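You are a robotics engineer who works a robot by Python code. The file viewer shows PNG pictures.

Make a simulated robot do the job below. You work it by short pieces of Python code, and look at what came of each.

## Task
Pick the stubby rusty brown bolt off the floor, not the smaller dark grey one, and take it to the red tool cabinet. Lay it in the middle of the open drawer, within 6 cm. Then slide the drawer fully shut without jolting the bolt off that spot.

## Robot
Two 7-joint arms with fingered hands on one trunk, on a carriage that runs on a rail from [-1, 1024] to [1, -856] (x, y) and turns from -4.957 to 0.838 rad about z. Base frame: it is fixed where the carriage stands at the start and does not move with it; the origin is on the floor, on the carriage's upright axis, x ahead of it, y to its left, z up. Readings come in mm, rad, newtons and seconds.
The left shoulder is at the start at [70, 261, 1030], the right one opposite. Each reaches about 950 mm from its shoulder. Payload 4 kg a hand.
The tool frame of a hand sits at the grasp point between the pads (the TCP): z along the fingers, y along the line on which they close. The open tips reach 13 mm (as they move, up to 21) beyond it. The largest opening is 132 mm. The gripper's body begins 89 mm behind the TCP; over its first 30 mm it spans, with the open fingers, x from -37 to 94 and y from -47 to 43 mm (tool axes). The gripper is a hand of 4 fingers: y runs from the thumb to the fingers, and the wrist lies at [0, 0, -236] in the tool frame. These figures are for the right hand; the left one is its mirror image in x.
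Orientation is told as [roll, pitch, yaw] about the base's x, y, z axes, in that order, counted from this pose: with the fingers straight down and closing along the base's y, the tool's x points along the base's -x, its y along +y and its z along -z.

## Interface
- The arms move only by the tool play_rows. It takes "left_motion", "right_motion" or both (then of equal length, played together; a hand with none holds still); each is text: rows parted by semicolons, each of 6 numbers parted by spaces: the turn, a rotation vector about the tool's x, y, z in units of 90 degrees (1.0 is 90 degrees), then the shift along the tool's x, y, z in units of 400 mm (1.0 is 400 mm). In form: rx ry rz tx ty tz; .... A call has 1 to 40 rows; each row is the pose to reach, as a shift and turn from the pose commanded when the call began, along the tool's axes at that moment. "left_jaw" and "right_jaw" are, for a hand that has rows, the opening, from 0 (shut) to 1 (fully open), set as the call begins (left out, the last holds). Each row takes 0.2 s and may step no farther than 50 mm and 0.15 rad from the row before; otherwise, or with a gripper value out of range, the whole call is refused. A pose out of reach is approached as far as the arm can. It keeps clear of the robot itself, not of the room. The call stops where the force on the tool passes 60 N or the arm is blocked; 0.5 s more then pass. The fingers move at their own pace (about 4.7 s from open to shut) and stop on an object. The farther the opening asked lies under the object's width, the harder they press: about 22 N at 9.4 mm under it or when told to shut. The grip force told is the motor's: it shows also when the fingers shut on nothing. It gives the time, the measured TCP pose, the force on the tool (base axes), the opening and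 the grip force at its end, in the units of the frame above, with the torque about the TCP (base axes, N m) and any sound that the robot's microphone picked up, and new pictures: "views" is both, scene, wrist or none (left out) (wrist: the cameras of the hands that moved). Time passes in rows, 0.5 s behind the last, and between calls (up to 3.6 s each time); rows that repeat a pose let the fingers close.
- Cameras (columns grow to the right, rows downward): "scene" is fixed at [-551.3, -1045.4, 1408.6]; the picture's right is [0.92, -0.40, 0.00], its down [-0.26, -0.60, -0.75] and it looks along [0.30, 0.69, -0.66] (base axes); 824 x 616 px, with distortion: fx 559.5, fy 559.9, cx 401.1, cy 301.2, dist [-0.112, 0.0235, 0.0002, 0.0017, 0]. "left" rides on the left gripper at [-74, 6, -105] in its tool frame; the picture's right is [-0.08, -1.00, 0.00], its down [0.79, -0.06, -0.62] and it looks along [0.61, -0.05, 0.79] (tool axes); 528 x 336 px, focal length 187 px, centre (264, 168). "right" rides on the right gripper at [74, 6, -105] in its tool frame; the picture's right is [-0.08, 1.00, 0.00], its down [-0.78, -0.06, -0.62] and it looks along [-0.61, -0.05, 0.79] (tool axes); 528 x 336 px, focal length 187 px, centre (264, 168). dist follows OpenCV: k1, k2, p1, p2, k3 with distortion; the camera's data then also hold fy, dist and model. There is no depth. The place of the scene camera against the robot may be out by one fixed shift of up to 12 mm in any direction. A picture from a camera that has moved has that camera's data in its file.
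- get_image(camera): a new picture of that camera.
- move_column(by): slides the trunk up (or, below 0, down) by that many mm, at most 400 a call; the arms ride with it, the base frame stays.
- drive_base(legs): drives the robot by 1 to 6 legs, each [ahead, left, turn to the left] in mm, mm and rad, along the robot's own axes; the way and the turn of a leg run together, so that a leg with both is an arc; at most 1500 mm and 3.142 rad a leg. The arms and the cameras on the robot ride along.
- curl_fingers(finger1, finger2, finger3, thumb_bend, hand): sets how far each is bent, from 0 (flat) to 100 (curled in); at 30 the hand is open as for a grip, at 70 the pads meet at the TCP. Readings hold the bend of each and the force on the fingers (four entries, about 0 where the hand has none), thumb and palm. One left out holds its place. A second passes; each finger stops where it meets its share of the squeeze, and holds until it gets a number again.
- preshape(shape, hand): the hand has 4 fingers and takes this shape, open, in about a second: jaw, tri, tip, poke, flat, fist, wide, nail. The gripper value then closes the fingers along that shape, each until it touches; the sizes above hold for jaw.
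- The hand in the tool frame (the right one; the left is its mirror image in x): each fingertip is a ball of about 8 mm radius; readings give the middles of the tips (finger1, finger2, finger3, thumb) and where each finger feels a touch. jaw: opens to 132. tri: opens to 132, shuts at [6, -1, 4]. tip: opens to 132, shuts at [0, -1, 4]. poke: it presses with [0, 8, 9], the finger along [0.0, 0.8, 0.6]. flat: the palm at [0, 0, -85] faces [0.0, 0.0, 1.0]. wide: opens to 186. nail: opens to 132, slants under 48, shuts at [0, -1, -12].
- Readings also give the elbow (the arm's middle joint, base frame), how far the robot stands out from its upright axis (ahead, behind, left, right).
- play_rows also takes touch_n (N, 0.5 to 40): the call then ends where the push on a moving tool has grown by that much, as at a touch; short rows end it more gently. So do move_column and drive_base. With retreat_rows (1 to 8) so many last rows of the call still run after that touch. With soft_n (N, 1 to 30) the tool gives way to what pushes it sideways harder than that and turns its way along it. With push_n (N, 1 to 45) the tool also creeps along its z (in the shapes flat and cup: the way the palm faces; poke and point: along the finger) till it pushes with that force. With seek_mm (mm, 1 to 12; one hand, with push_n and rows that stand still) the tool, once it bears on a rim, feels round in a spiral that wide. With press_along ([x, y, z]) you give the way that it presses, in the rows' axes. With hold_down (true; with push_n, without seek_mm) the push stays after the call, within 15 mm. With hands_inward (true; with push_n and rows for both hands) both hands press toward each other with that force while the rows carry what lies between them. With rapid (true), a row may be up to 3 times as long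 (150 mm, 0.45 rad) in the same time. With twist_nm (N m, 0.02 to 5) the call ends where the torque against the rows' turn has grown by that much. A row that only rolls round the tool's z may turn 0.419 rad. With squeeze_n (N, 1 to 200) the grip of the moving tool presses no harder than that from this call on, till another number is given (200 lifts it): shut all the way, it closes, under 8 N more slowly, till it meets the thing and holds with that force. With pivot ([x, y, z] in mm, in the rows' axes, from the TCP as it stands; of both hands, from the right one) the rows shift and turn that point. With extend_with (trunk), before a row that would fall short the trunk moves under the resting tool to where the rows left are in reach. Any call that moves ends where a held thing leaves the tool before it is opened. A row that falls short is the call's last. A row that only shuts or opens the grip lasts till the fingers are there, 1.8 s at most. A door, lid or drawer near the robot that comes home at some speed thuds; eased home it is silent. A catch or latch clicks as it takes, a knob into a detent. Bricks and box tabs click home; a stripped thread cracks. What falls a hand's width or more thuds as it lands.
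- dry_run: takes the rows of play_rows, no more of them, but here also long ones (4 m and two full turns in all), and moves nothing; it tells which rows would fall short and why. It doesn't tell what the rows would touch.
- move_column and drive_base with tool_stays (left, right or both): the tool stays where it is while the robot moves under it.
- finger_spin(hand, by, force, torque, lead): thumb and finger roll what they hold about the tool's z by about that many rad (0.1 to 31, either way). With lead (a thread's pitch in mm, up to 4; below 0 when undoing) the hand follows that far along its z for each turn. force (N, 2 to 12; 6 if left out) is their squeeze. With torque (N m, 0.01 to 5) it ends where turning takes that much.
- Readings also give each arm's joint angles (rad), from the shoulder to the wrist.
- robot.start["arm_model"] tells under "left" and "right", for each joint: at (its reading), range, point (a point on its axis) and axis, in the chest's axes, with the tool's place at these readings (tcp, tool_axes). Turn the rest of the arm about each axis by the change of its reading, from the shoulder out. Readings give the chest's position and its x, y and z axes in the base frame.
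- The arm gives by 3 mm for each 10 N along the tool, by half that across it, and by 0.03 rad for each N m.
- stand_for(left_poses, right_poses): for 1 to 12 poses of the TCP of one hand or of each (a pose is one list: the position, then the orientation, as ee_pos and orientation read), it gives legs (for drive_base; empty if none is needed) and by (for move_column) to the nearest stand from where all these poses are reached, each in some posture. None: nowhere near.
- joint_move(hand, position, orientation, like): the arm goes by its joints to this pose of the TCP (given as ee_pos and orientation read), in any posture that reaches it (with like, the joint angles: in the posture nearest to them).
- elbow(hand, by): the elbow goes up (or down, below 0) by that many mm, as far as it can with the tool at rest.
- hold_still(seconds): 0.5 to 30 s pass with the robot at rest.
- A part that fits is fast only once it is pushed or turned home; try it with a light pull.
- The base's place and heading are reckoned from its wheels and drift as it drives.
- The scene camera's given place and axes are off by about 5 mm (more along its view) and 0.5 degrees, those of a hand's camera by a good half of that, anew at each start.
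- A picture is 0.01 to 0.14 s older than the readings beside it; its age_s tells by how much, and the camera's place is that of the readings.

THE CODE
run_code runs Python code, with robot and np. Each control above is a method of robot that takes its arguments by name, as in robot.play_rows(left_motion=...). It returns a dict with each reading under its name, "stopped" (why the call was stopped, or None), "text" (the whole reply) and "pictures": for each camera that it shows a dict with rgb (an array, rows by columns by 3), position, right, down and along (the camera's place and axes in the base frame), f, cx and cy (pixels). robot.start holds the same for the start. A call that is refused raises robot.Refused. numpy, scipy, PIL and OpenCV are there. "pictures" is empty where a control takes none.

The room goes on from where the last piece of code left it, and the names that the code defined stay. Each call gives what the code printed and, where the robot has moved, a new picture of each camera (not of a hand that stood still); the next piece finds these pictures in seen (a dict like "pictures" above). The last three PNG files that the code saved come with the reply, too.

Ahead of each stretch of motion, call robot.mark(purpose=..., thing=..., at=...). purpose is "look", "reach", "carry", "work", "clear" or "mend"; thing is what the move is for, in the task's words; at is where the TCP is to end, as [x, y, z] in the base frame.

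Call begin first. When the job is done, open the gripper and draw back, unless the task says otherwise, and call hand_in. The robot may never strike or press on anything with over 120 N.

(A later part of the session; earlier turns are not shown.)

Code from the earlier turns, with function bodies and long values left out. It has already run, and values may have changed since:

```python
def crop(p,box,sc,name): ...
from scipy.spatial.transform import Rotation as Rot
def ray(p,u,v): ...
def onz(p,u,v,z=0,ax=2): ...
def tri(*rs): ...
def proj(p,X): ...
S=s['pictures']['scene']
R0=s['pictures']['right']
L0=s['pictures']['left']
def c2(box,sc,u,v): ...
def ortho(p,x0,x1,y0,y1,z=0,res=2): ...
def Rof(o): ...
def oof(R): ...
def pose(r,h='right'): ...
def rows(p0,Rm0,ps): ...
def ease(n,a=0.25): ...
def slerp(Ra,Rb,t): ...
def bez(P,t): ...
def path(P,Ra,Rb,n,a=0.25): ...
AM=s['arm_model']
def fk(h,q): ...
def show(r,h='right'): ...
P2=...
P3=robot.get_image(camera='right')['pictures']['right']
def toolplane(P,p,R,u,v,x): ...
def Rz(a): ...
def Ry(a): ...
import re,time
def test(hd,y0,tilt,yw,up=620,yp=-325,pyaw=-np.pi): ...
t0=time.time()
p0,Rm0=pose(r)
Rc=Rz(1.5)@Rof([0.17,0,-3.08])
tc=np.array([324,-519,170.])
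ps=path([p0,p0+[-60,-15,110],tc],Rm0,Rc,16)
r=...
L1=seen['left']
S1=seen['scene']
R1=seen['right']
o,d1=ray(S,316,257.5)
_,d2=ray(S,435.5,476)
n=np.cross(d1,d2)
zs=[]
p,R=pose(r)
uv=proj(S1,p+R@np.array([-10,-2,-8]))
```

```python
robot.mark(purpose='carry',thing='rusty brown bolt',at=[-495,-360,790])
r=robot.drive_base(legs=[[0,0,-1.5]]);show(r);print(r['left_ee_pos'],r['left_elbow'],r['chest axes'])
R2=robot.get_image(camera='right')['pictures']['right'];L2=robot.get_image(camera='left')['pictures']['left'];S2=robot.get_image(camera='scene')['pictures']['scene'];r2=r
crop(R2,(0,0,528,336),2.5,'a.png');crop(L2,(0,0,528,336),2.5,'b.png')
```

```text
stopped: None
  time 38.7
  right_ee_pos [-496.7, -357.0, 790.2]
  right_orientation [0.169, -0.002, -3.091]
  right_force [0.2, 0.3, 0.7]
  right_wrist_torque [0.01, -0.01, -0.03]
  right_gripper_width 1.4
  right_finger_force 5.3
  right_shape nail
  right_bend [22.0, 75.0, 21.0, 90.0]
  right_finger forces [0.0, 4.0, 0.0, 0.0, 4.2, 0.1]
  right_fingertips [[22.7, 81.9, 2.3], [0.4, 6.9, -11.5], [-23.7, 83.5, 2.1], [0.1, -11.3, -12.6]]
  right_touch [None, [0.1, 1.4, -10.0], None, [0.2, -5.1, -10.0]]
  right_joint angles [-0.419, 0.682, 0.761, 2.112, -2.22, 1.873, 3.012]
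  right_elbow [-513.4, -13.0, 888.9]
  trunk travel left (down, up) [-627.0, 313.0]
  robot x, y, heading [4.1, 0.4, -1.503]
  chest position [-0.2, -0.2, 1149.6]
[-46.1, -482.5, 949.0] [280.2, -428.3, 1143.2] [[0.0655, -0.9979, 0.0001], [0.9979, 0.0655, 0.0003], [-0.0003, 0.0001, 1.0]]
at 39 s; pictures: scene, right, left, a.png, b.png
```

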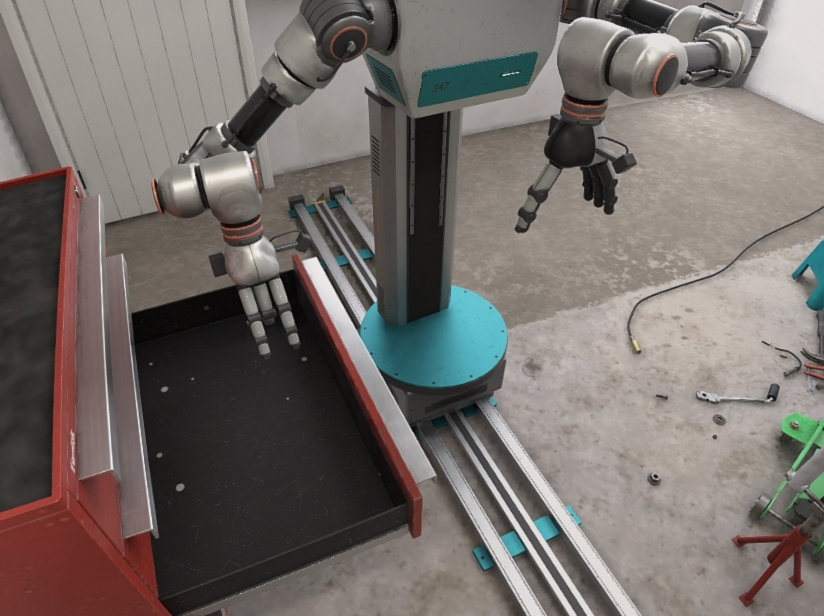

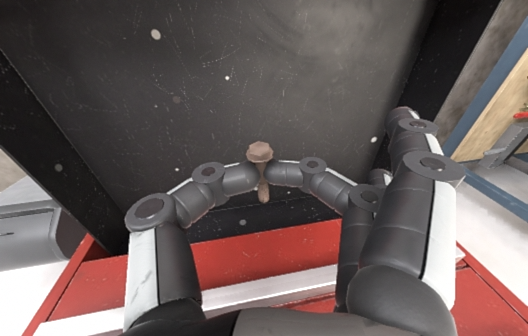

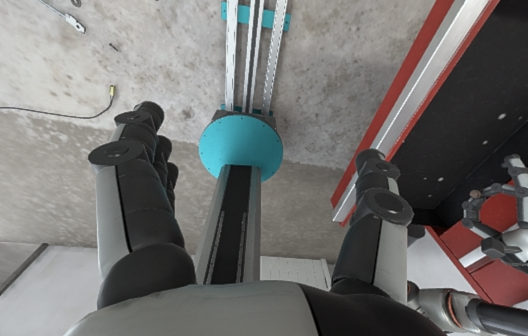

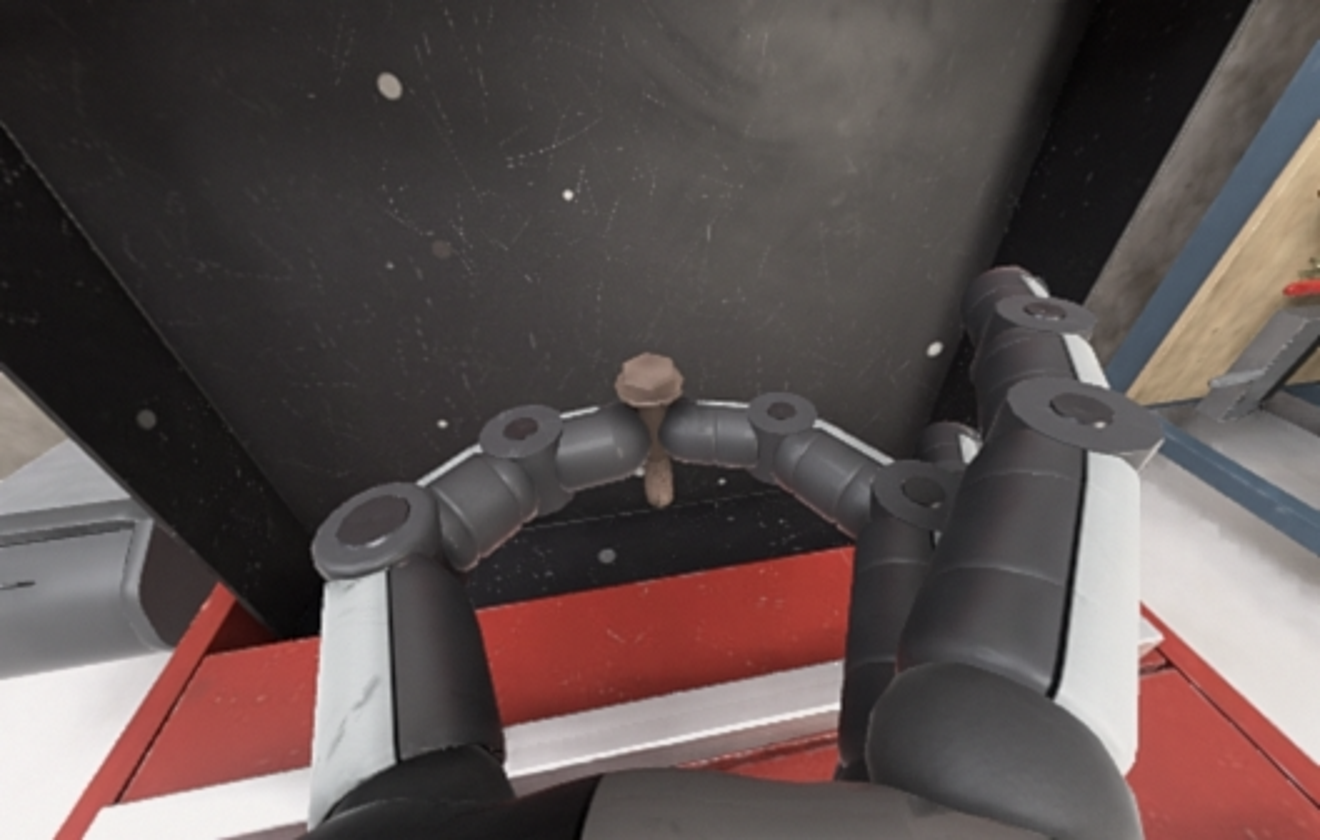

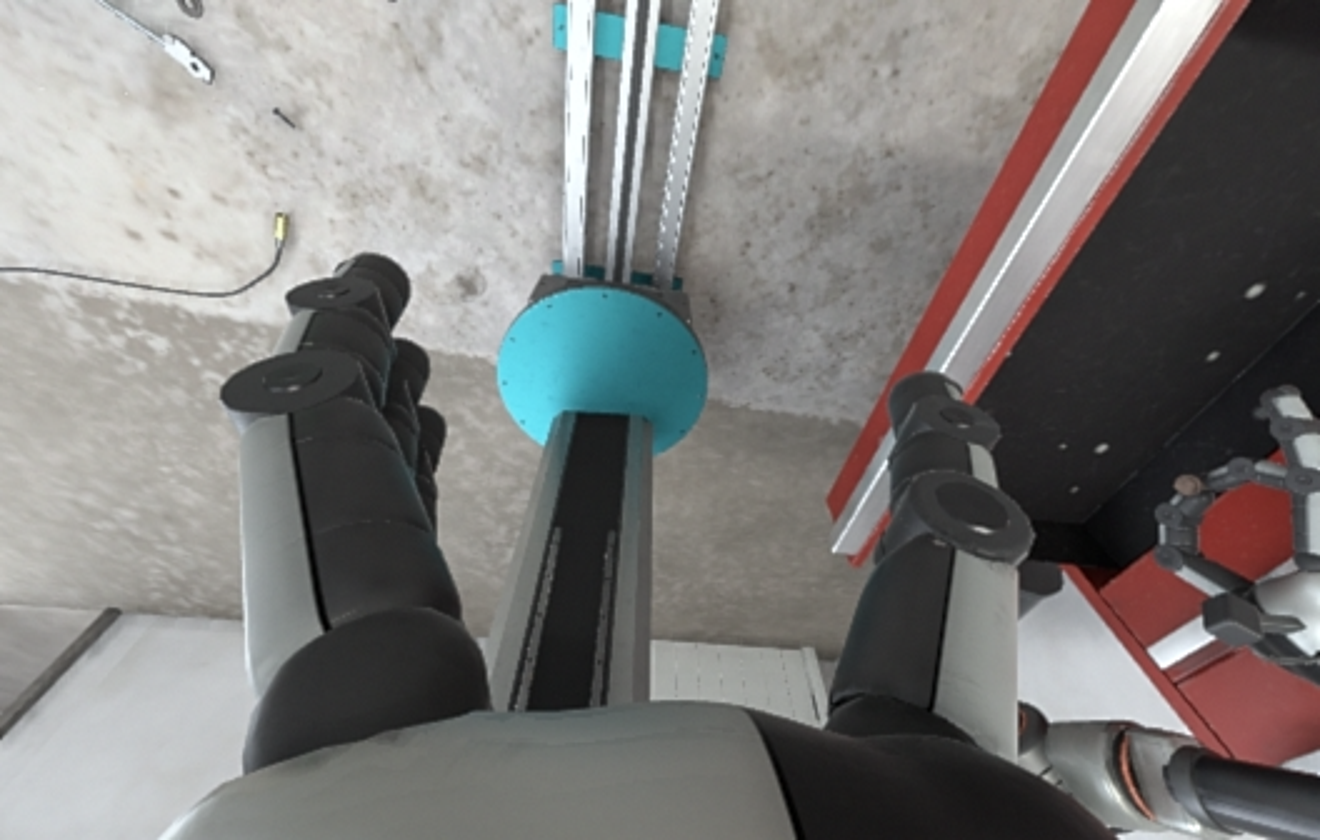

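```python
from scipy.optimize import least_squares
k=lambda u,v:c2((0,0),2.5,u,v)
sc=lambda u,v:c2((0,150),2,u,v)
cams={'S':(S,0),'R0':(R0,1),'R2':(R2,1),'P3':(P3,1),'P2':(P2,1),'R1':(R1,1),'L0':(L0,2),'L1':(L1,2),'L2':(L2,2)}
obs={'A':[('S',sc(608,418)),('R2',k(389,86))],'B':[('S',sc(575,497)),('R2',k(568,194))],
'C':[('S',sc(385,458)),('R2',k(442,423)),('L2',k(1062,447))],'D':[('S',sc(360,675)),('R2',k(935,349)),('L2',k(1255,290))],
'E':[('S',sc(329,478)),('L2',k(1102,448))],'F':[('S',sc(319,610)),('L2',k(1213,356))],'G':[('S',sc(301,428)),('L2',k(1074,490))],
'W':[('S',sc(413,316)),('R2',k(146,419))],
'hf':[('S',sc(633,215)),('L2',k(836,551))],'ff':[('S',sc(596,210)),('L2',k(850,562))],
'head':[('R2',k(649,372)),('L2',k(1185,484))],
'tip':[('S',c2((670,200),9,514,528)),('R1',(263.6,200.5))],
'bh':[('S',c2((630,370),8,302,313)),('R0',c2((220,90),9,350,194)),('L0',(354.7,4.5)),('P3',c2((184,75),6,503,172)),('P2',c2((215,141),12,494,325))],
'washer':[('S',c2((630,370),8,714,397)),('R0',c2((220,90),9,215,388)),('P2',c2((215,141),12,218,642)),('R1',(333,34.5))],
'sock':[('S',(654.3,479.5)),('R0',(219,71.5)),('L0',(373.5,70.3)),('R1',(255.3,64)),('L1',(362,66))]}
zfix={'bh':8,'washer':2,'sock':8}
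def corr(P,x):
    B=np.stack([P['right'],P['down'],P['along']],1);Bn=B@Rot.from_rotvec(x[3:]).as_matrix()
    Q=dict(P);Q['position']=P['position']+B@x[:3];Q['right'],Q['down'],Q['along']=Bn.T;return Q
names=list(obs);X0=np.array([tri(*[ray(cams[c][0],*uv) for c,uv in obs[n]])[0] for n in names])
def res(x):
    C={c:corr(P,x[6*i:6*i+6]) for c,(P,i) in cams.items()};X=x[19:].reshape(-1,3);e=[]
    for n,Xn in zip(names,X):
        for c,uv in obs[n]: e+=list((proj(C[c],Xn)-uv)/(0.6 if c=='S' else 1.0))
        if n in zfix:e.append((Xn[2]-zfix[n])/2)
        if n in 'ABCDEFG':e.append((Xn[2]-x[18])/0.5)
    e+=list(x[:3]/9)+list(x[3:6]/0.008)
    for i in(1,2):e+=list(x[6*i:6*i+3]/2.5)+list(x[6*i+3:6*i+6]/0.005)
    return np.array(e)
sol=least_squares(res,np.r_[np.zeros(18),570,X0.ravel()],x_scale='jac');xs=sol.x
print(sol.cost,xs[:18].reshape(3,6),xs[18])
for n,X in zip(names,xs[19:].reshape(-1,3)):print(n,X)
Sc=corr(S,xs[:6]);R2c=corr(R2,xs[6:12]);L2c=corr(L2,xs[12:18]);zf=xs[18]
print('back',onz(R2c,*k(560,523),zf),onz(R2c,*k(760,493),zf),onz(L2c,*k(1088,521),zf),onz(L2c,*k(1300,315),zf))
print('far side',onz(R2c,*k(10,135),zf),onz(R2c,*k(170,352),zf),onz(Sc,*sc(594,297),zf),onz(Sc,*sc(275,387),zf))
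print('near side',onz(R2c,*k(1095,10),zf),onz(R2c,*k(1000,250),zf),onz(R2c,*k(935,410),zf))
print('front',onz(Sc,*sc(594,297),zf),onz(Sc,*sc(785,705),zf))
```

```text
2376.3187439286835 [[ 18.669  10.98   14.3     0.001  -0.006   0.012]
 [ 10.268   4.524  17.858   0.001  -0.041   0.072]
 [ -4.805  -3.984 -10.262  -0.002   0.034  -0.019]] 605.2635634258314
A [-427.849 -286.483  604.557]
B [-480.483 -362.309  603.805]
C [-625.357 -247.186  604.152]
D [-666.466 -511.206  608.762]
E [-680.338 -265.081  605.244]
F [-705.126 -410.051  605.05 ]
G [-699.575 -188.053  605.276]
W [-568.423  -87.336  620.514]
hf [-329.003 -134.261  709.554]
ff [-360.765 -106.356  706.545]
head [-492.457 -361.535  798.354]
tip [ 321.352 -559.703  793.154]
bh [ 644.397 -408.353    5.685]
washer [ 749.022 -524.082    8.833]
sock [ 429.287 -585.9      7.38 ]
back [-738.889 -283.303  605.264] [-754.946 -459.883  605.264] [-770.091 -131.286  605.264] [-747.157 -468.908  605.264]
far side [-434.133 -121.366  605.264] [-537.757 -112.718  605.264] [-380.774 -119.652  605.264] [-719.908 -117.418  605.264]
near side [-443.736 -635.765  605.264] [-566.378 -625.842  605.264] [-699.11  -613.448  605.264]
front [-380.774 -119.652  605.264] [-380.13  -644.11   605.264]
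at 39 s; pictures: none, as the robot has not moved
```

```python
for n in names: print(n,*tri(*[ray(cams[c][0],*uv) for c,uv in obs[n]]))
obs['D']=[obs['D'][0],obs['D'][2]]
X0=np.array([tri(*[ray(cams[c][0],*uv) for c,uv in obs[n]])[0] for n in names])
sol=least_squares(res,np.r_[np.zeros(18),570,X0.ravel()],x_scale='jac',loss='soft_l1');xs=sol.x
print(sol.cost,xs[:18].reshape(3,6),xs[18])
C={c:corr(P,xs[6*i:6*i+6]) for c,(P,i) in cams.items()}
for n,X in zip(names,xs[19:].reshape(-1,3)):print(n,X,[(c,np.round(proj(C[c],X)-uv,1)) for c,uv in obs[n]])
Sc=corr(S,xs[:6]);R2c=corr(R2,xs[6:12]);L2c=corr(L2,xs[12:18]);zf=xs[18]
print('back',onz(R2c,*k(560,523),zf),onz(R2c,*k(760,493),zf),onz(L2c,*k(1088,521),zf),onz(L2c,*k(1300,315),zf))
print('far side',onz(R2c,*k(10,135),zf),onz(R2c,*k(170,352),zf),onz(Sc,*sc(594,297),zf),onz(Sc,*sc(275,387),zf))
print('near side',onz(R2c,*k(1095,10),zf),onz(R2c,*k(1000,250),zf),onz(R2c,*k(935,410),zf))
print('front',onz(Sc,*sc(594,297),zf),onz(Sc,*sc(785,705),zf))
```

```text
A [-426.842 -253.991  574.914] [np.float64(4.833027762915769), np.float64(4.833027762915692)]
B [-484.365 -337.934  572.558] [np.float64(4.593159514041048), np.float64(4.59315951404104)]
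C [-646.419 -211.673  567.741] [np.float64(2.155509295377393), np.float64(4.950288843415865), np.float64(3.134174913183272)]
D [-619.984 -511.558  654.513] [np.float64(65.40067841029035), np.float64(62.29123426324807), np.float64(54.16467074582708)]
E [-701.239 -215.846  565.42 ] [np.float64(0.39543823297165964), np.float64(0.39543823297158365)]
F [-728.291 -367.885  563.901] [np.float64(0.848575282875591), np.float64(0.8485752828755369)]
G [-722.138 -132.525  563.637] [np.float64(0.34174063566277446), np.float64(0.3417406356626681)]
W [-581.743  -78.848  627.484] [np.float64(1.2084745992141346), np.float64(1.2084745992141934)]
hf [-330.75   -84.906  683.414] [np.float64(3.3908258079165625), np.float64(3.3908258079165936)]
ff [-364.047  -54.526  677.584] [np.float64(5.060969704941798), np.float64(5.060969704941983)]
head [-483.37  -351.71   794.566] [np.float64(2.942580713589219), np.float64(2.9425807135892272)]
tip [ 320.198 -546.7    807.059] [np.float64(5.435142235971007), np.float64(5.4351422359709085)]
bh [ 626.355 -408.067   25.589] [np.float64(13.208301510322277), np.float64(8.988586940560054), np.float64(10.327659465204174), np.float64(0.9026078613086129), np.float64(7.662180577200751)]
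washer [ 737.933 -510.395   34.385] [np.float64(14.55018378369119), np.float64(2.402879580782775), np.float64(9.983911177965762), np.float64(5.080299645036517)]
sock [ 419.67  -576.551   15.475] [np.float64(14.589701110254484), np.float64(9.719205510985516), np.float64(9.535288811429286), np.float64(8.878038429103103), np.float64(10.006279179792342)]
5.468704052046735 [[-5.414  1.052  2.452 -0.006 -0.002  0.009]
 [-0.372 -1.086 -0.607 -0.001  0.007  0.001]
 [ 0.683  0.314 -1.238 -0.001  0.007 -0.   ]] 566.8668629227597
A [-430.98  -252.245  566.878] [('S', array([-0.1,  0.1])), ('R2', array([-0. , -0.2]))]
B [-489.291 -338.05   566.868] [('S', array([0., 0.])), ('R2', array([-0. ,  0.1]))]
C [-652.742 -213.154  566.862] [('S', array([ 0., -0.])), ('R2', array([-0.1,  0.2])), ('L2', array([-0. , -0.5]))]
D [-710.961 -450.543  566.814] [('S', array([ 0. , -0.2])), ('L2', array([ 0.4, -0.3]))]
E [-709.447 -217.274  566.905] [('S', array([-0. ,  0.1])), ('L2', array([-0.5, -0. ]))]
F [-736.402 -370.483  566.869] [('S', array([-0., -0.])), ('L2', array([-0. , -0.2]))]
G [-729.396 -135.864  566.871] [('S', array([-0., -0.])), ('L2', array([-0.1, -0.2]))]
W [-589.261  -67.824  614.511] [('S', array([-0., -0.])), ('R2', array([ 0. , -0.1]))]
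hf [-338.264  -84.346  681.057] [('S', array([0., 0.])), ('L2', array([-0. ,  0.2]))]
ff [-371.459  -53.448  676.879] [('S', array([0. , 0.2])), ('L2', array([-0.1,  1.1]))]
head [-482.06  -353.756  798.774] [('R2', array([-0., -0.])), ('L2', array([ 0.1, -0. ]))]
tip [ 317.702 -550.657  796.959] [('S', array([ 0.1, -0. ])), ('R1', array([-0.1, -0. ]))]
bh [ 630.447 -408.332    8.322] [('S', array([0.1, 0.1])), ('R0', array([0.3, 0.5])), ('L0', array([-0.4, -0.1])), ('P3', array([-0.1, -0.1])), ('P2', array([ 0.4, -0.1]))]
washer [ 755.969 -510.076    2.416] [('S', array([-0.1,  0.2])), ('R0', array([0.2, 0.3])), ('P2', array([ 0.2, -0.1])), ('R1', array([ 0.3, -0. ]))]
sock [ 418.682 -582.828    6.615] [('S', array([-0.1, -0.4])), ('R0', array([-0.2, -0.1])), ('L0', array([0.5, 0.6])), ('R1', array([0.1, 0. ])), ('L1', array([0.7, 0.2]))]
back [-792.279 -286.394  566.867] [-792.525 -497.635  566.867] [-801.78   -72.856  566.867] [-788.622 -431.212  566.867]
far side [-445.557  -67.034  566.867] [-568.889  -65.409  566.867] [-391.686  -64.027  566.867] [-750.665  -61.951  566.867]
near side [-406.236 -667.841  566.867] [-550.401 -670.718  566.867] [-709.007 -671.942  566.867]
front [-391.686  -64.027  566.867] [-391.015 -617.243  566.867]
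at 39 s; pictures: none, as the robot has not moved
```

```python
for n,uv,y in [('h3 near',(435.5,476),-652),('h3 near bot',sc(872,668),-652),('h3 far',sc(633,215),-84),('front top near',sc(843,694),-680),('front bot near',sc(840,771),-680),('h2 near',sc(304,757),-652),('h2 far',sc(246,208),-84),('h2 root near',sc(247,776),-652),('h2 root far',sc(214,214),-84),('h1 near',sc(224,637),-652),('h1 far',sc(198,90),-84),('h1 root near',sc(160,659),-652),('top near',sc(135,702),-700)]:
    print(n,onz(Sc,*uv,y,1))
p0,Rm0=pose(r);w=p0+Rm0@[0,0,-236];print(w,proj(Sc,w),onz(Sc,153,192,w[2]))
Rp=Rof([0.17,0,-3.07]);tp=np.array([-592,-367,567.])-Rp@np.array([-10.5,-2,0]);tp[2]=577
ps=path([p0,[tp[0]+8,tp[1],700],tp],Rm0,Rp,11,0.35)
print(tp,robot.dry_run(right_motion=rows(p0,Rm0,ps))['text'])
def ik(p,R,q0,rr):
    Cx=np.array(rr['chest axes']).T;c=np.array(rr['chest position']);pl=Cx.T@(p-c);Rl=Cx.T@R
    lo,hi=np.array(AM['right']['range']).T;q0=np.clip(q0,lo+1e-3,hi-1e-3)
    def f(q):
        a,b,_=fk('right',q);return np.r_[a-pl,300*Rot.from_matrix(Rl.T@b).as_rotvec(),2*(q-q0)]
    so=least_squares(f,q0,bounds=(lo,hi));return so.x,np.linalg.norm(so.fun[:6]),[c+Cx@x for x in fk('right',so.x)[2]]
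q=np.array(r['right_joint angles'])
for pp,RR in ps: q,e,J=ik(pp,RR,q,r)
print(q,e,J[3],J[5])
```

```text
h3 near [-333.45  -652.     661.306]
h3 near bot [-332.125 -652.     638.001]
h3 far [-338.208  -84.     681.018]
front top near [-370.537 -680.     672.998]
front bot near [-370.917 -680.     550.952]
h2 near [-709.078 -652.     792.224]
h2 far [-704.59   -84.     806.575]
h2 root near [-742.403 -652.     793.031]
h2 root far [-733.278  -84.     808.892]
h1 near [-708.49 -652.    921.72]
h1 far [-705.83   -84.     933.758]
h1 root near [-741.199 -652.     920.767]
top near [-739.323 -700.     956.593]
[-498.243 -317.333 1022.837] [231.048 182.247] [-604.074 -293.909 1022.837]
[-581.386 -368.215  577.   ] every row is in reach
right fingertips at the last pose, as now bent (base frame): [[-553.0, -448.0, 588.0], [-582.0, -373.0, 588.0], [-599.0, -452.0, 588.0], [-583.0, -354.0, 587.0]]
[-0.364  0.559  0.597  1.495 -2.393  1.35   2.579] 0.0004491762240878155 [-473.697  -16.283  853.796] [-584.307 -328.335  809.876]
at 39 s; pictures: scene
```

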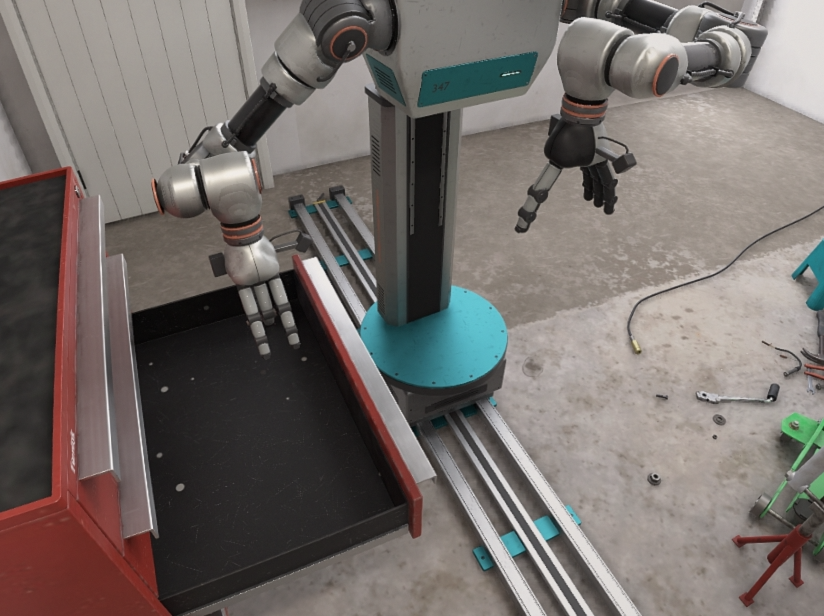

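```python
p0,Rm0=pose(r)
Rp=Ry(0.10)@Rof([0.19,0,-3.07]);tp=np.array([-576,-368,577.])
ps=path([p0,[tp[0]+8,tp[1],700],tp],Rm0,Rp,11,0.35)
d=robot.dry_run(right_motion=rows(p0,Rm0,ps));print(d['text'])
if 'every row' in d['text']:
    robot.mark(purpose='carry',thing='rusty brown bolt',at=[-576,-368,567])
    r=robot.play_rows(right_motion=rows(p0,Rm0,ps));show(r)
    p0,Rm0=pose(r)
    if r['stopped'] is None and abs(r['right_force'][2])<2.5:
        r=robot.play_rows(right_motion=rows(p0,Rm0,[(p0-[0,0,1.5*i],Rm0) for i in range(1,15)]),touch_n=1.5);show(r)
P7=robot.get_image(camera='right')['pictures']['right'];crop(P7,(184,100,364,230),5.5,'b.png')
```

```text
every row is in reach
right fingertips at the last pose, as now bent (base frame): [[-547.0, -447.0, 587.0], [-575.0, -373.0, 588.0], [-592.0, -452.0, 592.0], [-577.0, -354.0, 587.0]]
stopped: None
  time 41.3
  right_ee_pos [-576.3, -368.2, 576.4]
  right_orientation [0.181, -0.097, -3.064]
  right_force [0.3, -0.2, -0.4]
  right_wrist_torque [0.01, -0.01, 0.02]
  right_gripper_width 1.4
  right_finger_force 5.0
  right_shape nail
  right_bend [22.0, 75.0, 21.0, 90.0]
  right_finger forces [0.1, 4.0, 0.1, 0.0, 4.2, 0.0]
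  right_fingertips [[22.7, 81.9, 2.3], [0.4, 6.9, -11.5], [-23.7, 83.5, 2.1], [0.1, -11.3, -12.6]]
  right_touch [None, [0.3, 1.3, -10.4], None, [0.6, -5.3, -9.0]]
  right_joint angles [-0.398, 0.539, 0.571, 1.58, -2.489, 1.302, 2.644]
  right_elbow [-466.3, -3.9, 849.6]
  right joints allow a turn about the tool's z of [0.698, -6.283]
  trunk travel left (down, up) [-627.0, 313.0]
  robot x, y, heading [4.1, 0.4, -1.503]
  chest position [-0.0, -0.3, 1149.6]
stopped: stopped in row 6 (right hand): the force on the tool changed by as much as was asked; the commanded pose now lies on the row's line, as far along as the tool got
  time 43.0
  right_ee_pos [-577.6, -367.5, 569.9]
  right_orientation [0.181, -0.1, -3.065]
  right_force [0.2, 0.0, 0.3]
  right_wrist_torque [0.0, -0.01, -0.01]
  right_gripper_width 0.3
  right_finger_force 5.4
  right_shape nail
  right_bend [22.0, 76.0, 21.0, 88.0]
  right_finger forces [0.0, 4.4, 0.0, 0.0, 5.1, 0.0]
  right_fingertips [[22.7, 81.9, 2.3], [0.3, 4.7, -13.1], [-23.7, 83.5, 2.1], [0.3, -12.5, -12.1]]
  right_touch [None, [4.1, -1.0, -6.4], None, [3.4, -6.4, -2.5]]
  right_joint angles [-0.393, 0.534, 0.565, 1.564, -2.492, 1.288, 2.637]
  right_elbow [-466.0, -6.8, 852.6]
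  right joints allow a turn about the tool's z of [0.698, -6.283]
  trunk travel left (down, up) [-627.0, 313.0]
  robot x, y, heading [4.1, 0.4, -1.503]
  chest position [0.1, -0.3, 1149.6]
at 43 s; pictures: scene, right, b.png
```

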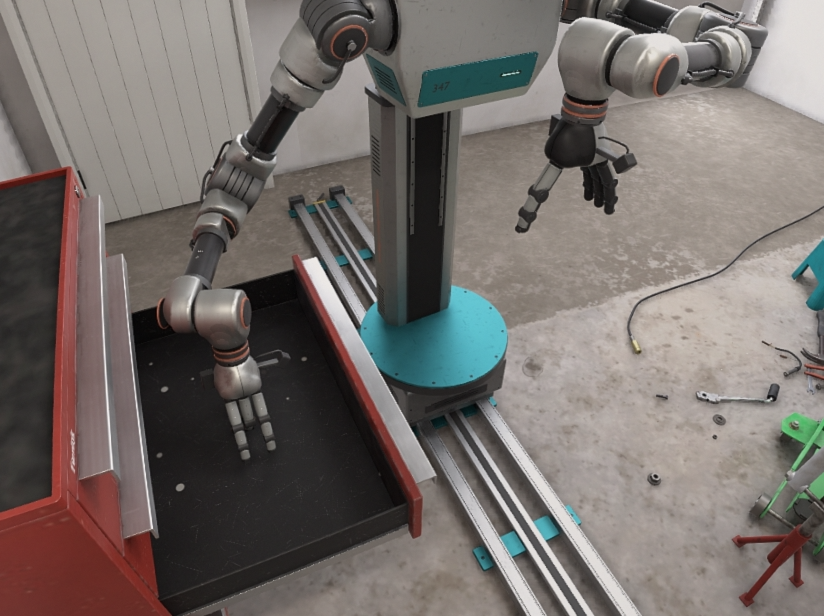

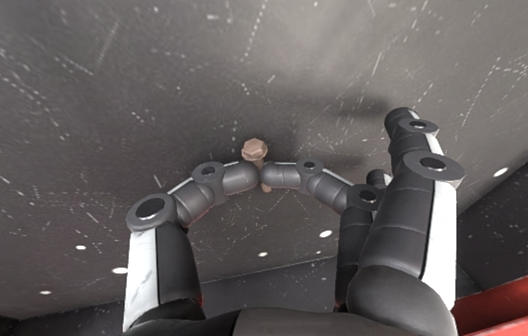

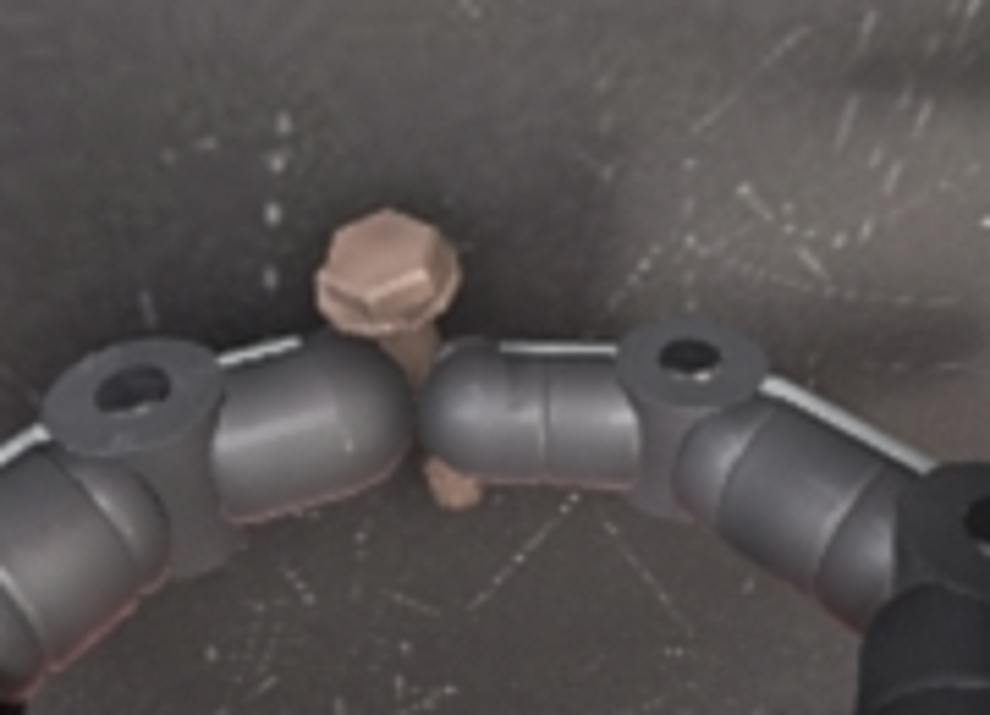

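```python
P7c=corr(P7,xs[6:12]);XX=dict(zip(names,xs[19:].reshape(-1,3)))
def blob(P,uv,w=7,h=5):
    g=P['rgb'].astype(float).mean(2);u,v=int(round(uv[0])),int(round(uv[1]));a=g[v-h:v+h+1,u-w:u+w+1];a=np.clip(a-(a.max()+np.median(a))/2,0,None)
    yy,xx=np.mgrid[-h:h+1,-w:w+1];return u+(a*xx).sum()/a.sum(),v+(a*yy).sum()/a.sum()
m={'C':(81,247),'E':(120,271),'G':(46,292),'F':(262,254.5),'D':(325,234)}
m={n:blob(P7,uv,9) for n,uv in m.items()}
for n,uv in m.items():print(n,uv,proj(P7c,XX[n]))
so=least_squares(lambda t:np.concatenate([proj(P7c,XX[n]+t)-uv for n,uv in m.items()]),np.zeros(3));print(so.x,so.cost)
p,R=pose(r)
b7=(184,100)
o,d1=ray(P7c,*c2(b7,5.5,315,287));_,d2=ray(P7c,*c2(b7,5.5,462,272));dm=(d1+d2)/2;Fc=o+dm*15.9/np.linalg.norm(d1-d2);print('flange',Fc,R.T@(Fc-p))
o,d=ray(P7c,*c2(b7,5.5,456,492))
for z in (566,568,570,572,574):X=o+d*(z-o[2])/d[2];print(z,X,np.linalg.norm(X-Fc))
```

```text
C (np.float64(80.3516891585907), np.float64(247.04030432026084)) [ 80.777 245.344]
E (np.float64(122.36318723080821), np.float64(270.421754919348)) [119.735 268.855]
G (np.float64(45.103550295857985), np.float64(292.17529585798815)) [ 45.178 290.931]
F (np.float64(262.5307510348906), np.float64(253.9183914843288)) [261.584 252.696]
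D (np.float64(325.1887653264899), np.float64(233.40994202072045)) [324.392 232.187]
[-0.283 -0.969  1.534] 2.7437972328162124
flange [-561.089 -361.886  579.265] [ 15.872  -2.283 -11.605]
566 [-613.517 -373.545  566.   ] 55.32234012063997
568 [-611.131 -373.064  568.   ] 52.49740153778134
570 [-608.745 -372.582  570.   ] 49.71163091187954
572 [-606.358 -372.101  572.   ] 46.971997567949124
574 [-603.972 -371.619  574.   ] 44.287064601670124
at 43 s; pictures: none, as the robot has not moved
```

```python
p0,Rm0=pose(r)
up=np.array([-520,-368,715.])
robot.mark(purpose='clear',thing='rusty brown bolt',at=up.tolist())
ps=[(p0,Rm0)]*4+path([p0,p0+[3,0,90],up],Rm0,Rm0,7,0.4)
r=robot.play_rows(right_motion=rows(p0,Rm0,ps),right_jaw=26/132);show(r)
P8=robot.get_image(camera='right')['pictures']['right'];S3=robot.get_image(camera='scene')['pictures']['scene']
P8c=corr(P8,xs[6:12]);uv=proj(P8c,[-582,-367,574]);b8=(int(uv[0])-50,int(uv[1])-40,int(uv[0])+50,int(uv[1])+40);crop(P8,b8,9,'a.png')
uv=proj(Sc,[-582,-367,574]);bs=(int(uv[0])-50,int(uv[1])-40,int(uv[0])+50,int(uv[1])+40);crop(S3,bs,9,'b.png');print(b8,bs)
```

```text
stopped: None
  time 46.9
  right_ee_pos [-519.2, -370.0, 715.6]
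  right_orientation [0.181, -0.1, -3.065]
  right_force [-0.1, -0.3, 0.0]
  right_wrist_torque [0.01, 0.01, -0.01]
  right_gripper_width 25.6
  right_finger_force 0.0
  right_shape nail
  right_bend [1.0, 68.0, 2.0, 51.0]
  right_finger forces [0.0, 0.0, 0.0, 0.1, 0.1, 0.1]
  right_fingertips [[23.2, 103.8, -11.5], [0.2, 21.1, -10.8], [-23.2, 101.9, -12.1], [-0.2, -22.7, -11.5]]
  right_joint angles [-0.442, 0.606, 0.663, 2.011, -2.419, 1.674, 2.885]
  right_elbow [-491.4, -0.1, 871.8]
  right joints allow a turn about the tool's z of [0.698, -6.283]
  trunk travel left (down, up) [-627.0, 313.0]
  robot x, y, heading [4.2, 0.4, -1.503]
  chest position [-0.0, -0.3, 1149.6]
(192, 89, 292, 169) (192, 383, 292, 463)
at 47 s; pictures: scene, right, a.png, b.png
```

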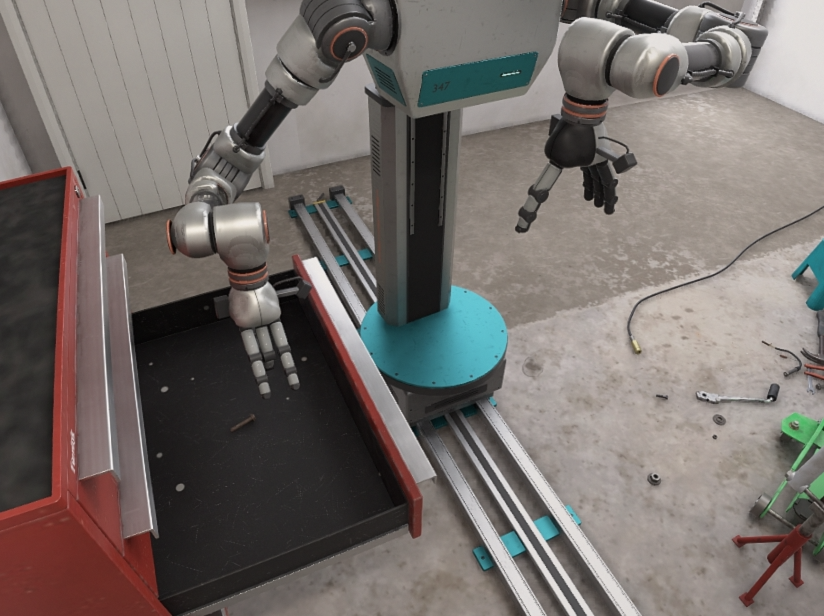

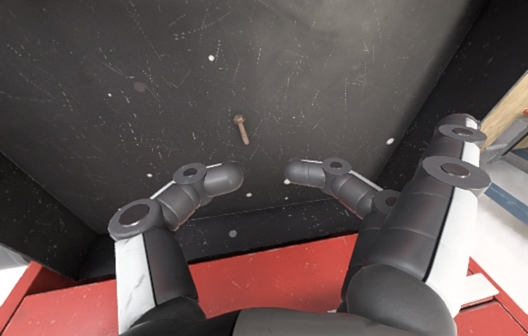

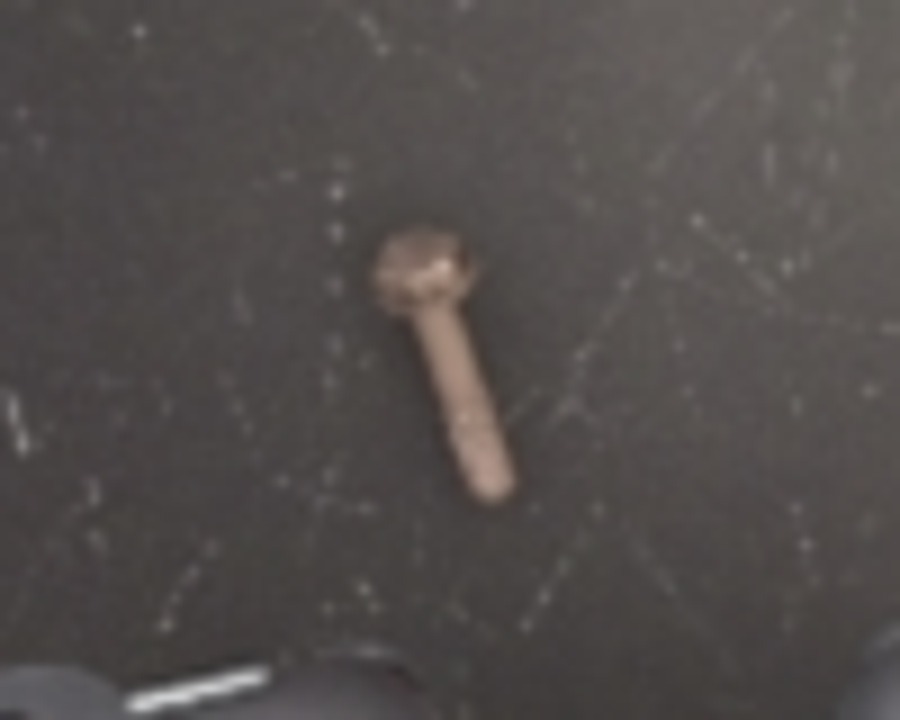

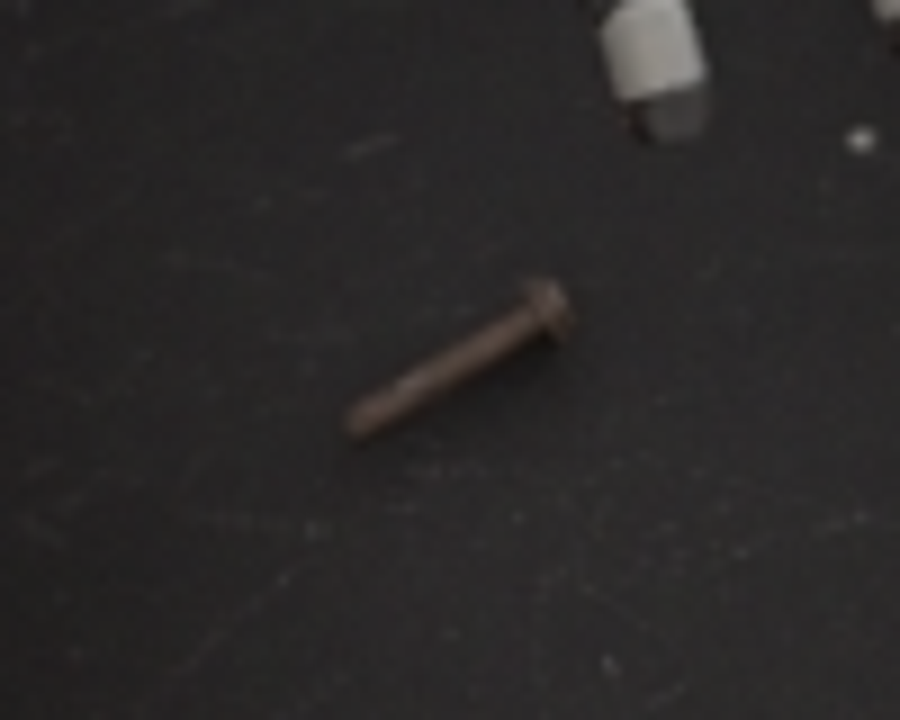

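```python
print('bolt',onz(P8c,*c2(b8,9,420,255),576),onz(P8c,*c2(b8,9,495,492),572),onz(Sc,*c2(bs,9,562,303),576),onz(Sc,*c2(bs,9,350,426),572))
robot.mark(purpose='reach',thing='open drawer',at=[-295,-367,640])
r=robot.preshape(shape='fist',hand='right');show(r)
p0,Rm0=pose(r)
for tilt,yw in [(0.3,-3.0),(0.3,-2.6),(0.3,-2.2),(0.4,-2.0),(0.4,-1.57),(0.55,-1.57),(0.7,-1.57),(0.8,-1.57)]:
    Rpush=Ry(tilt)@Rof([0,0,yw])
    seq=[([-300,-367,720],Rpush),([-290,-367,640],Rpush),([-480,-367,640],Rpush),([-700,-367,640],Rpush)]
    print(tilt,yw,robot.dry_run(right_motion=rows(p0,Rm0,seq))['text'].split('\n')[0][:140])
P9=robot.get_image(camera='right')['pictures']['right'];S4=robot.get_image(camera='scene')['pictures']['scene'];L4=robot.get_image(camera='left')['pictures']['left']
crop(S4,(200,270,330,440),6,'a.png');crop(L4,(420,140,528,270),8,'b.png')
```

```text
bolt [-560.113 -361.69   576.   ] [-607.803 -371.482  572.   ] [-558.304 -361.694  576.   ] [-605.464 -371.543  572.   ]
stopped: None
  time 48.5
  right_ee_pos [-519.0, -370.1, 715.6]
  right_orientation [0.181, -0.1, -3.065]
  right_force [0.2, 0.6, 0.4]
  right_wrist_torque [-0.04, -0.02, 0.02]
  right_gripper_width 0.0
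  right_finger_force 0.0
  right_shape fist
  right_bend [100.0, 73.0, 100.0, 69.0]
  right_finger forces [0.0, 0.1, 0.0, 0.0, 0.1, 0.1]
  right_fingertips [[23.3, -40.1, -98.9], [-0.4, -1.4, 6.3], [-23.0, -39.7, -101.6], [0.2, -10.1, -0.1]]
  right_joint angles [-0.44, 0.606, 0.661, 2.011, -2.419, 1.674, 2.885]
  right_elbow [-491.4, -0.1, 871.8]
  trunk travel left (down, up) [-627.0, 313.0]
  robot x, y, heading [4.1, 0.4, -1.503]
  chest position [0.1, -0.3, 1149.6]
0.3 -3.0 right hand would fall short: row 1, 2, 3 (row 1: joint 6, 7 at its end (1 is at the shoulder); short by 98.0 mm and 0.14 rad; another postur
0.3 -2.6 right hand would fall short: row 1, 2 (row 1: joint 6, 7 at its end (1 is at the shoulder); short by 74.0 mm and 0.175 rad; another posture 
0.3 -2.2 right hand would fall short: row 1 (row 1: joint 6, 7 at its end (1 is at the shoulder); short by 12.0 mm and 0.052 rad; another posture of 
0.4 -2.0 every row is in reach
0.4 -1.57 every row is in reach
0.55 -1.57 every row is in reach
0.7 -1.57 every row is in reach
0.8 -1.57 right hand would fall short: row 1, 2 (row 1: joint 6, 7 at its end (1 is at the shoulder); short by 80.0 mm and 0.611 rad; another posture
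at 49 s; pictures: scene, right, a.png, b.png
```

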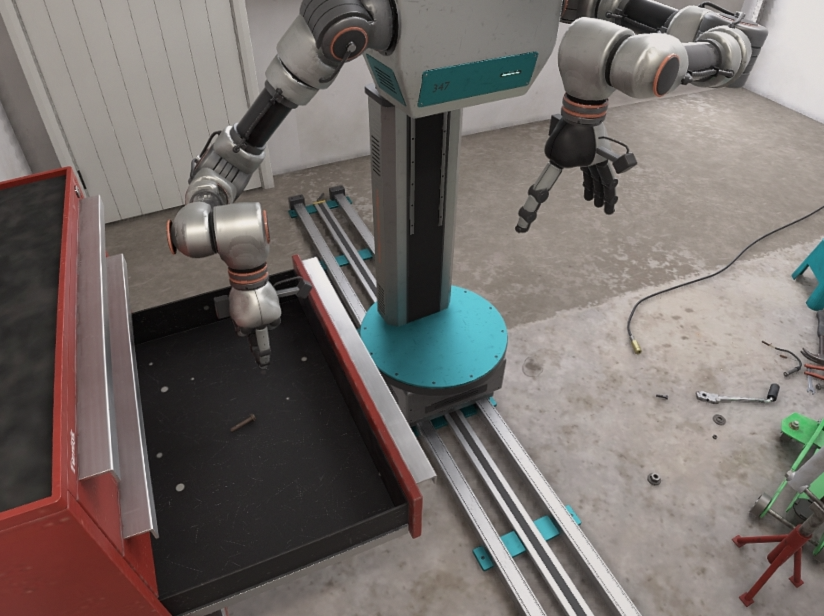

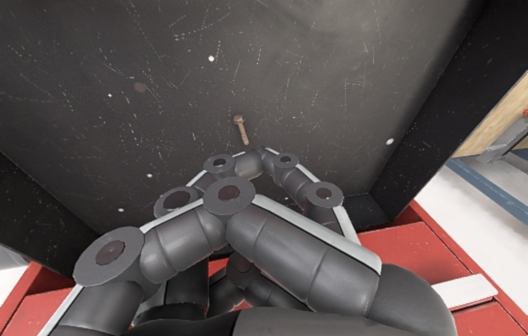

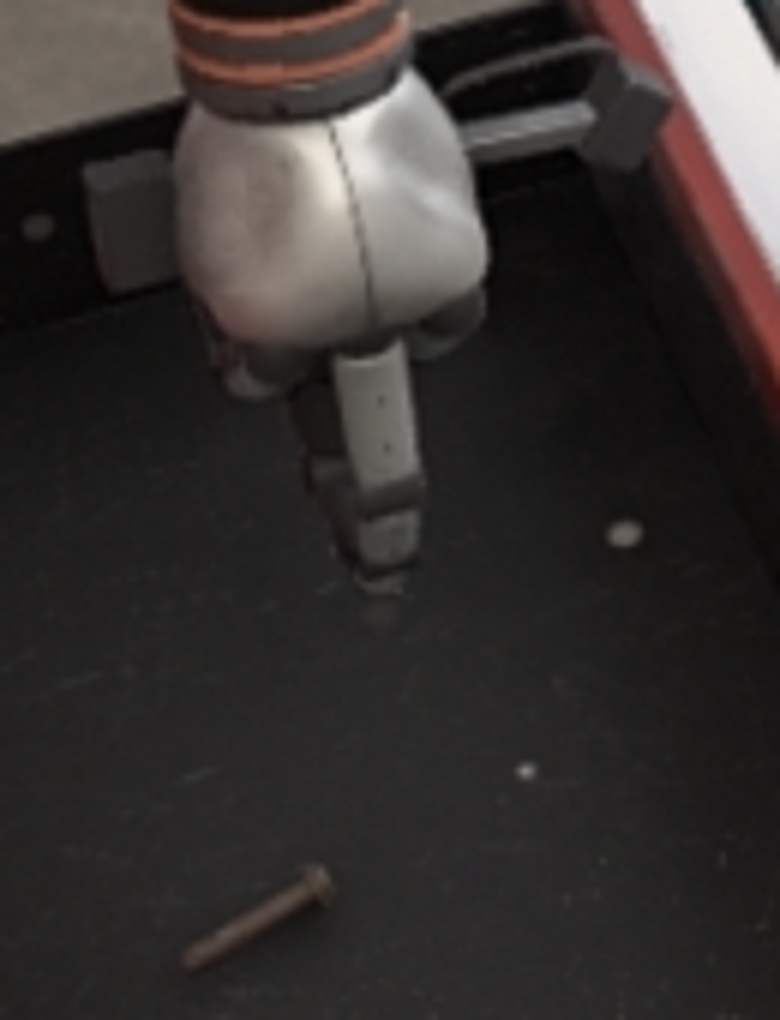

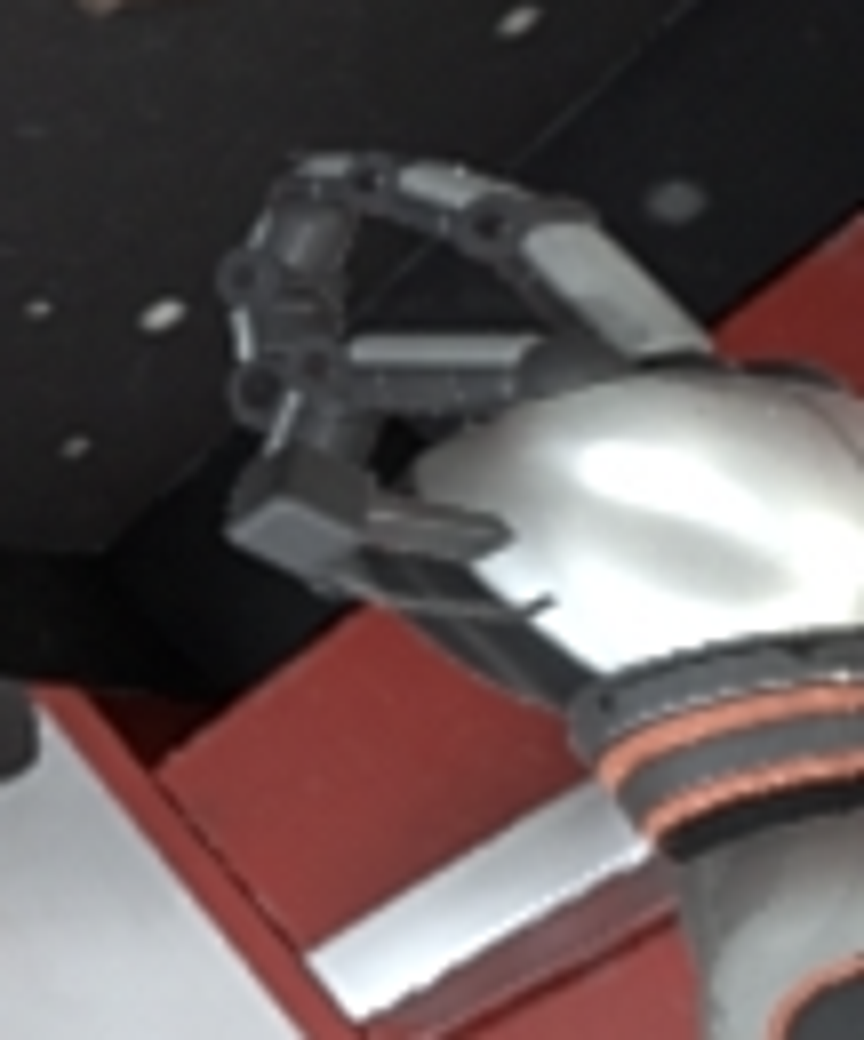

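```python
p0,Rm0=pose(r)
print(toolplane(P9,p0,Rm0,218,162.5,8),toolplane(P9,p0,Rm0,173,201,9))
Rpush=Ry(0.6)@Rof([0,0,-1.57]);st=np.array([-296,-345,632.])
ps=path([p0,[-340,-352,755],[-262,-345,775],st],Rm0,Rpush,17)
for pp,RR in ps: print(pp+RR@[0,-1,6],end=' ')
d=robot.dry_run(right_motion=rows(p0,Rm0,ps+[([-700,-345,632],Rpush)]));print(d['text'])
if 'every row' in d['text']:
    robot.mark(purpose='reach',thing='open drawer',at=st.tolist())
    r=robot.play_rows(right_motion=rows(p0,Rm0,ps));show(r)
P10=robot.get_image(camera='right')['pictures']['right'];S5=robot.get_image(camera='scene')['pictures']['scene']
crop(S5,(300,250,480,410),5,'a.png');crop(P10,(120,60,360,260),4,'b.png')
```

```text
[  8.    -28.464 -14.944] [  9.    -43.993 -45.511]
[-516.276 -369.87   710.29 ] [-507.32  -368.87   712.294] [-492.734 -367.253  715.561] [-472.517 -365.033  720.062] [-448.251 -362.405  725.319] [-423.756 -359.791  730.284] [-399.154 -357.203  734.627] [-374.391 -354.626  737.835] [-349.47  -352.04   738.892] [-324.84  -349.443  735.479] [-303.764 -347.056  722.774] [-293.429 -345.578  700.263] [-292.176 -344.992  675.355] [-294.558 -344.871  654.653] [-297.372 -344.91   639.884] [-299.413 -344.972  630.902] [-300.213 -345.001  627.613] right hand would fall short: row 9, 10, 11, 12 (row 9: joint 6, 7 at its end (1 is at the shoulder); short by 18.0 mm and 0.087 rad; another posture of the arm reaches the last pose; with extend_with the robot looks for a place from which the rows are in reach)
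right fingertips at the last pose, as now bent (base frame): [[-677.0, -320.0, 736.0], [-706.0, -343.0, 627.0], [-676.0, -366.0, 738.0], [-708.0, -343.0, 637.0]]
at 49 s; pictures: scene, a.png, b.png
```

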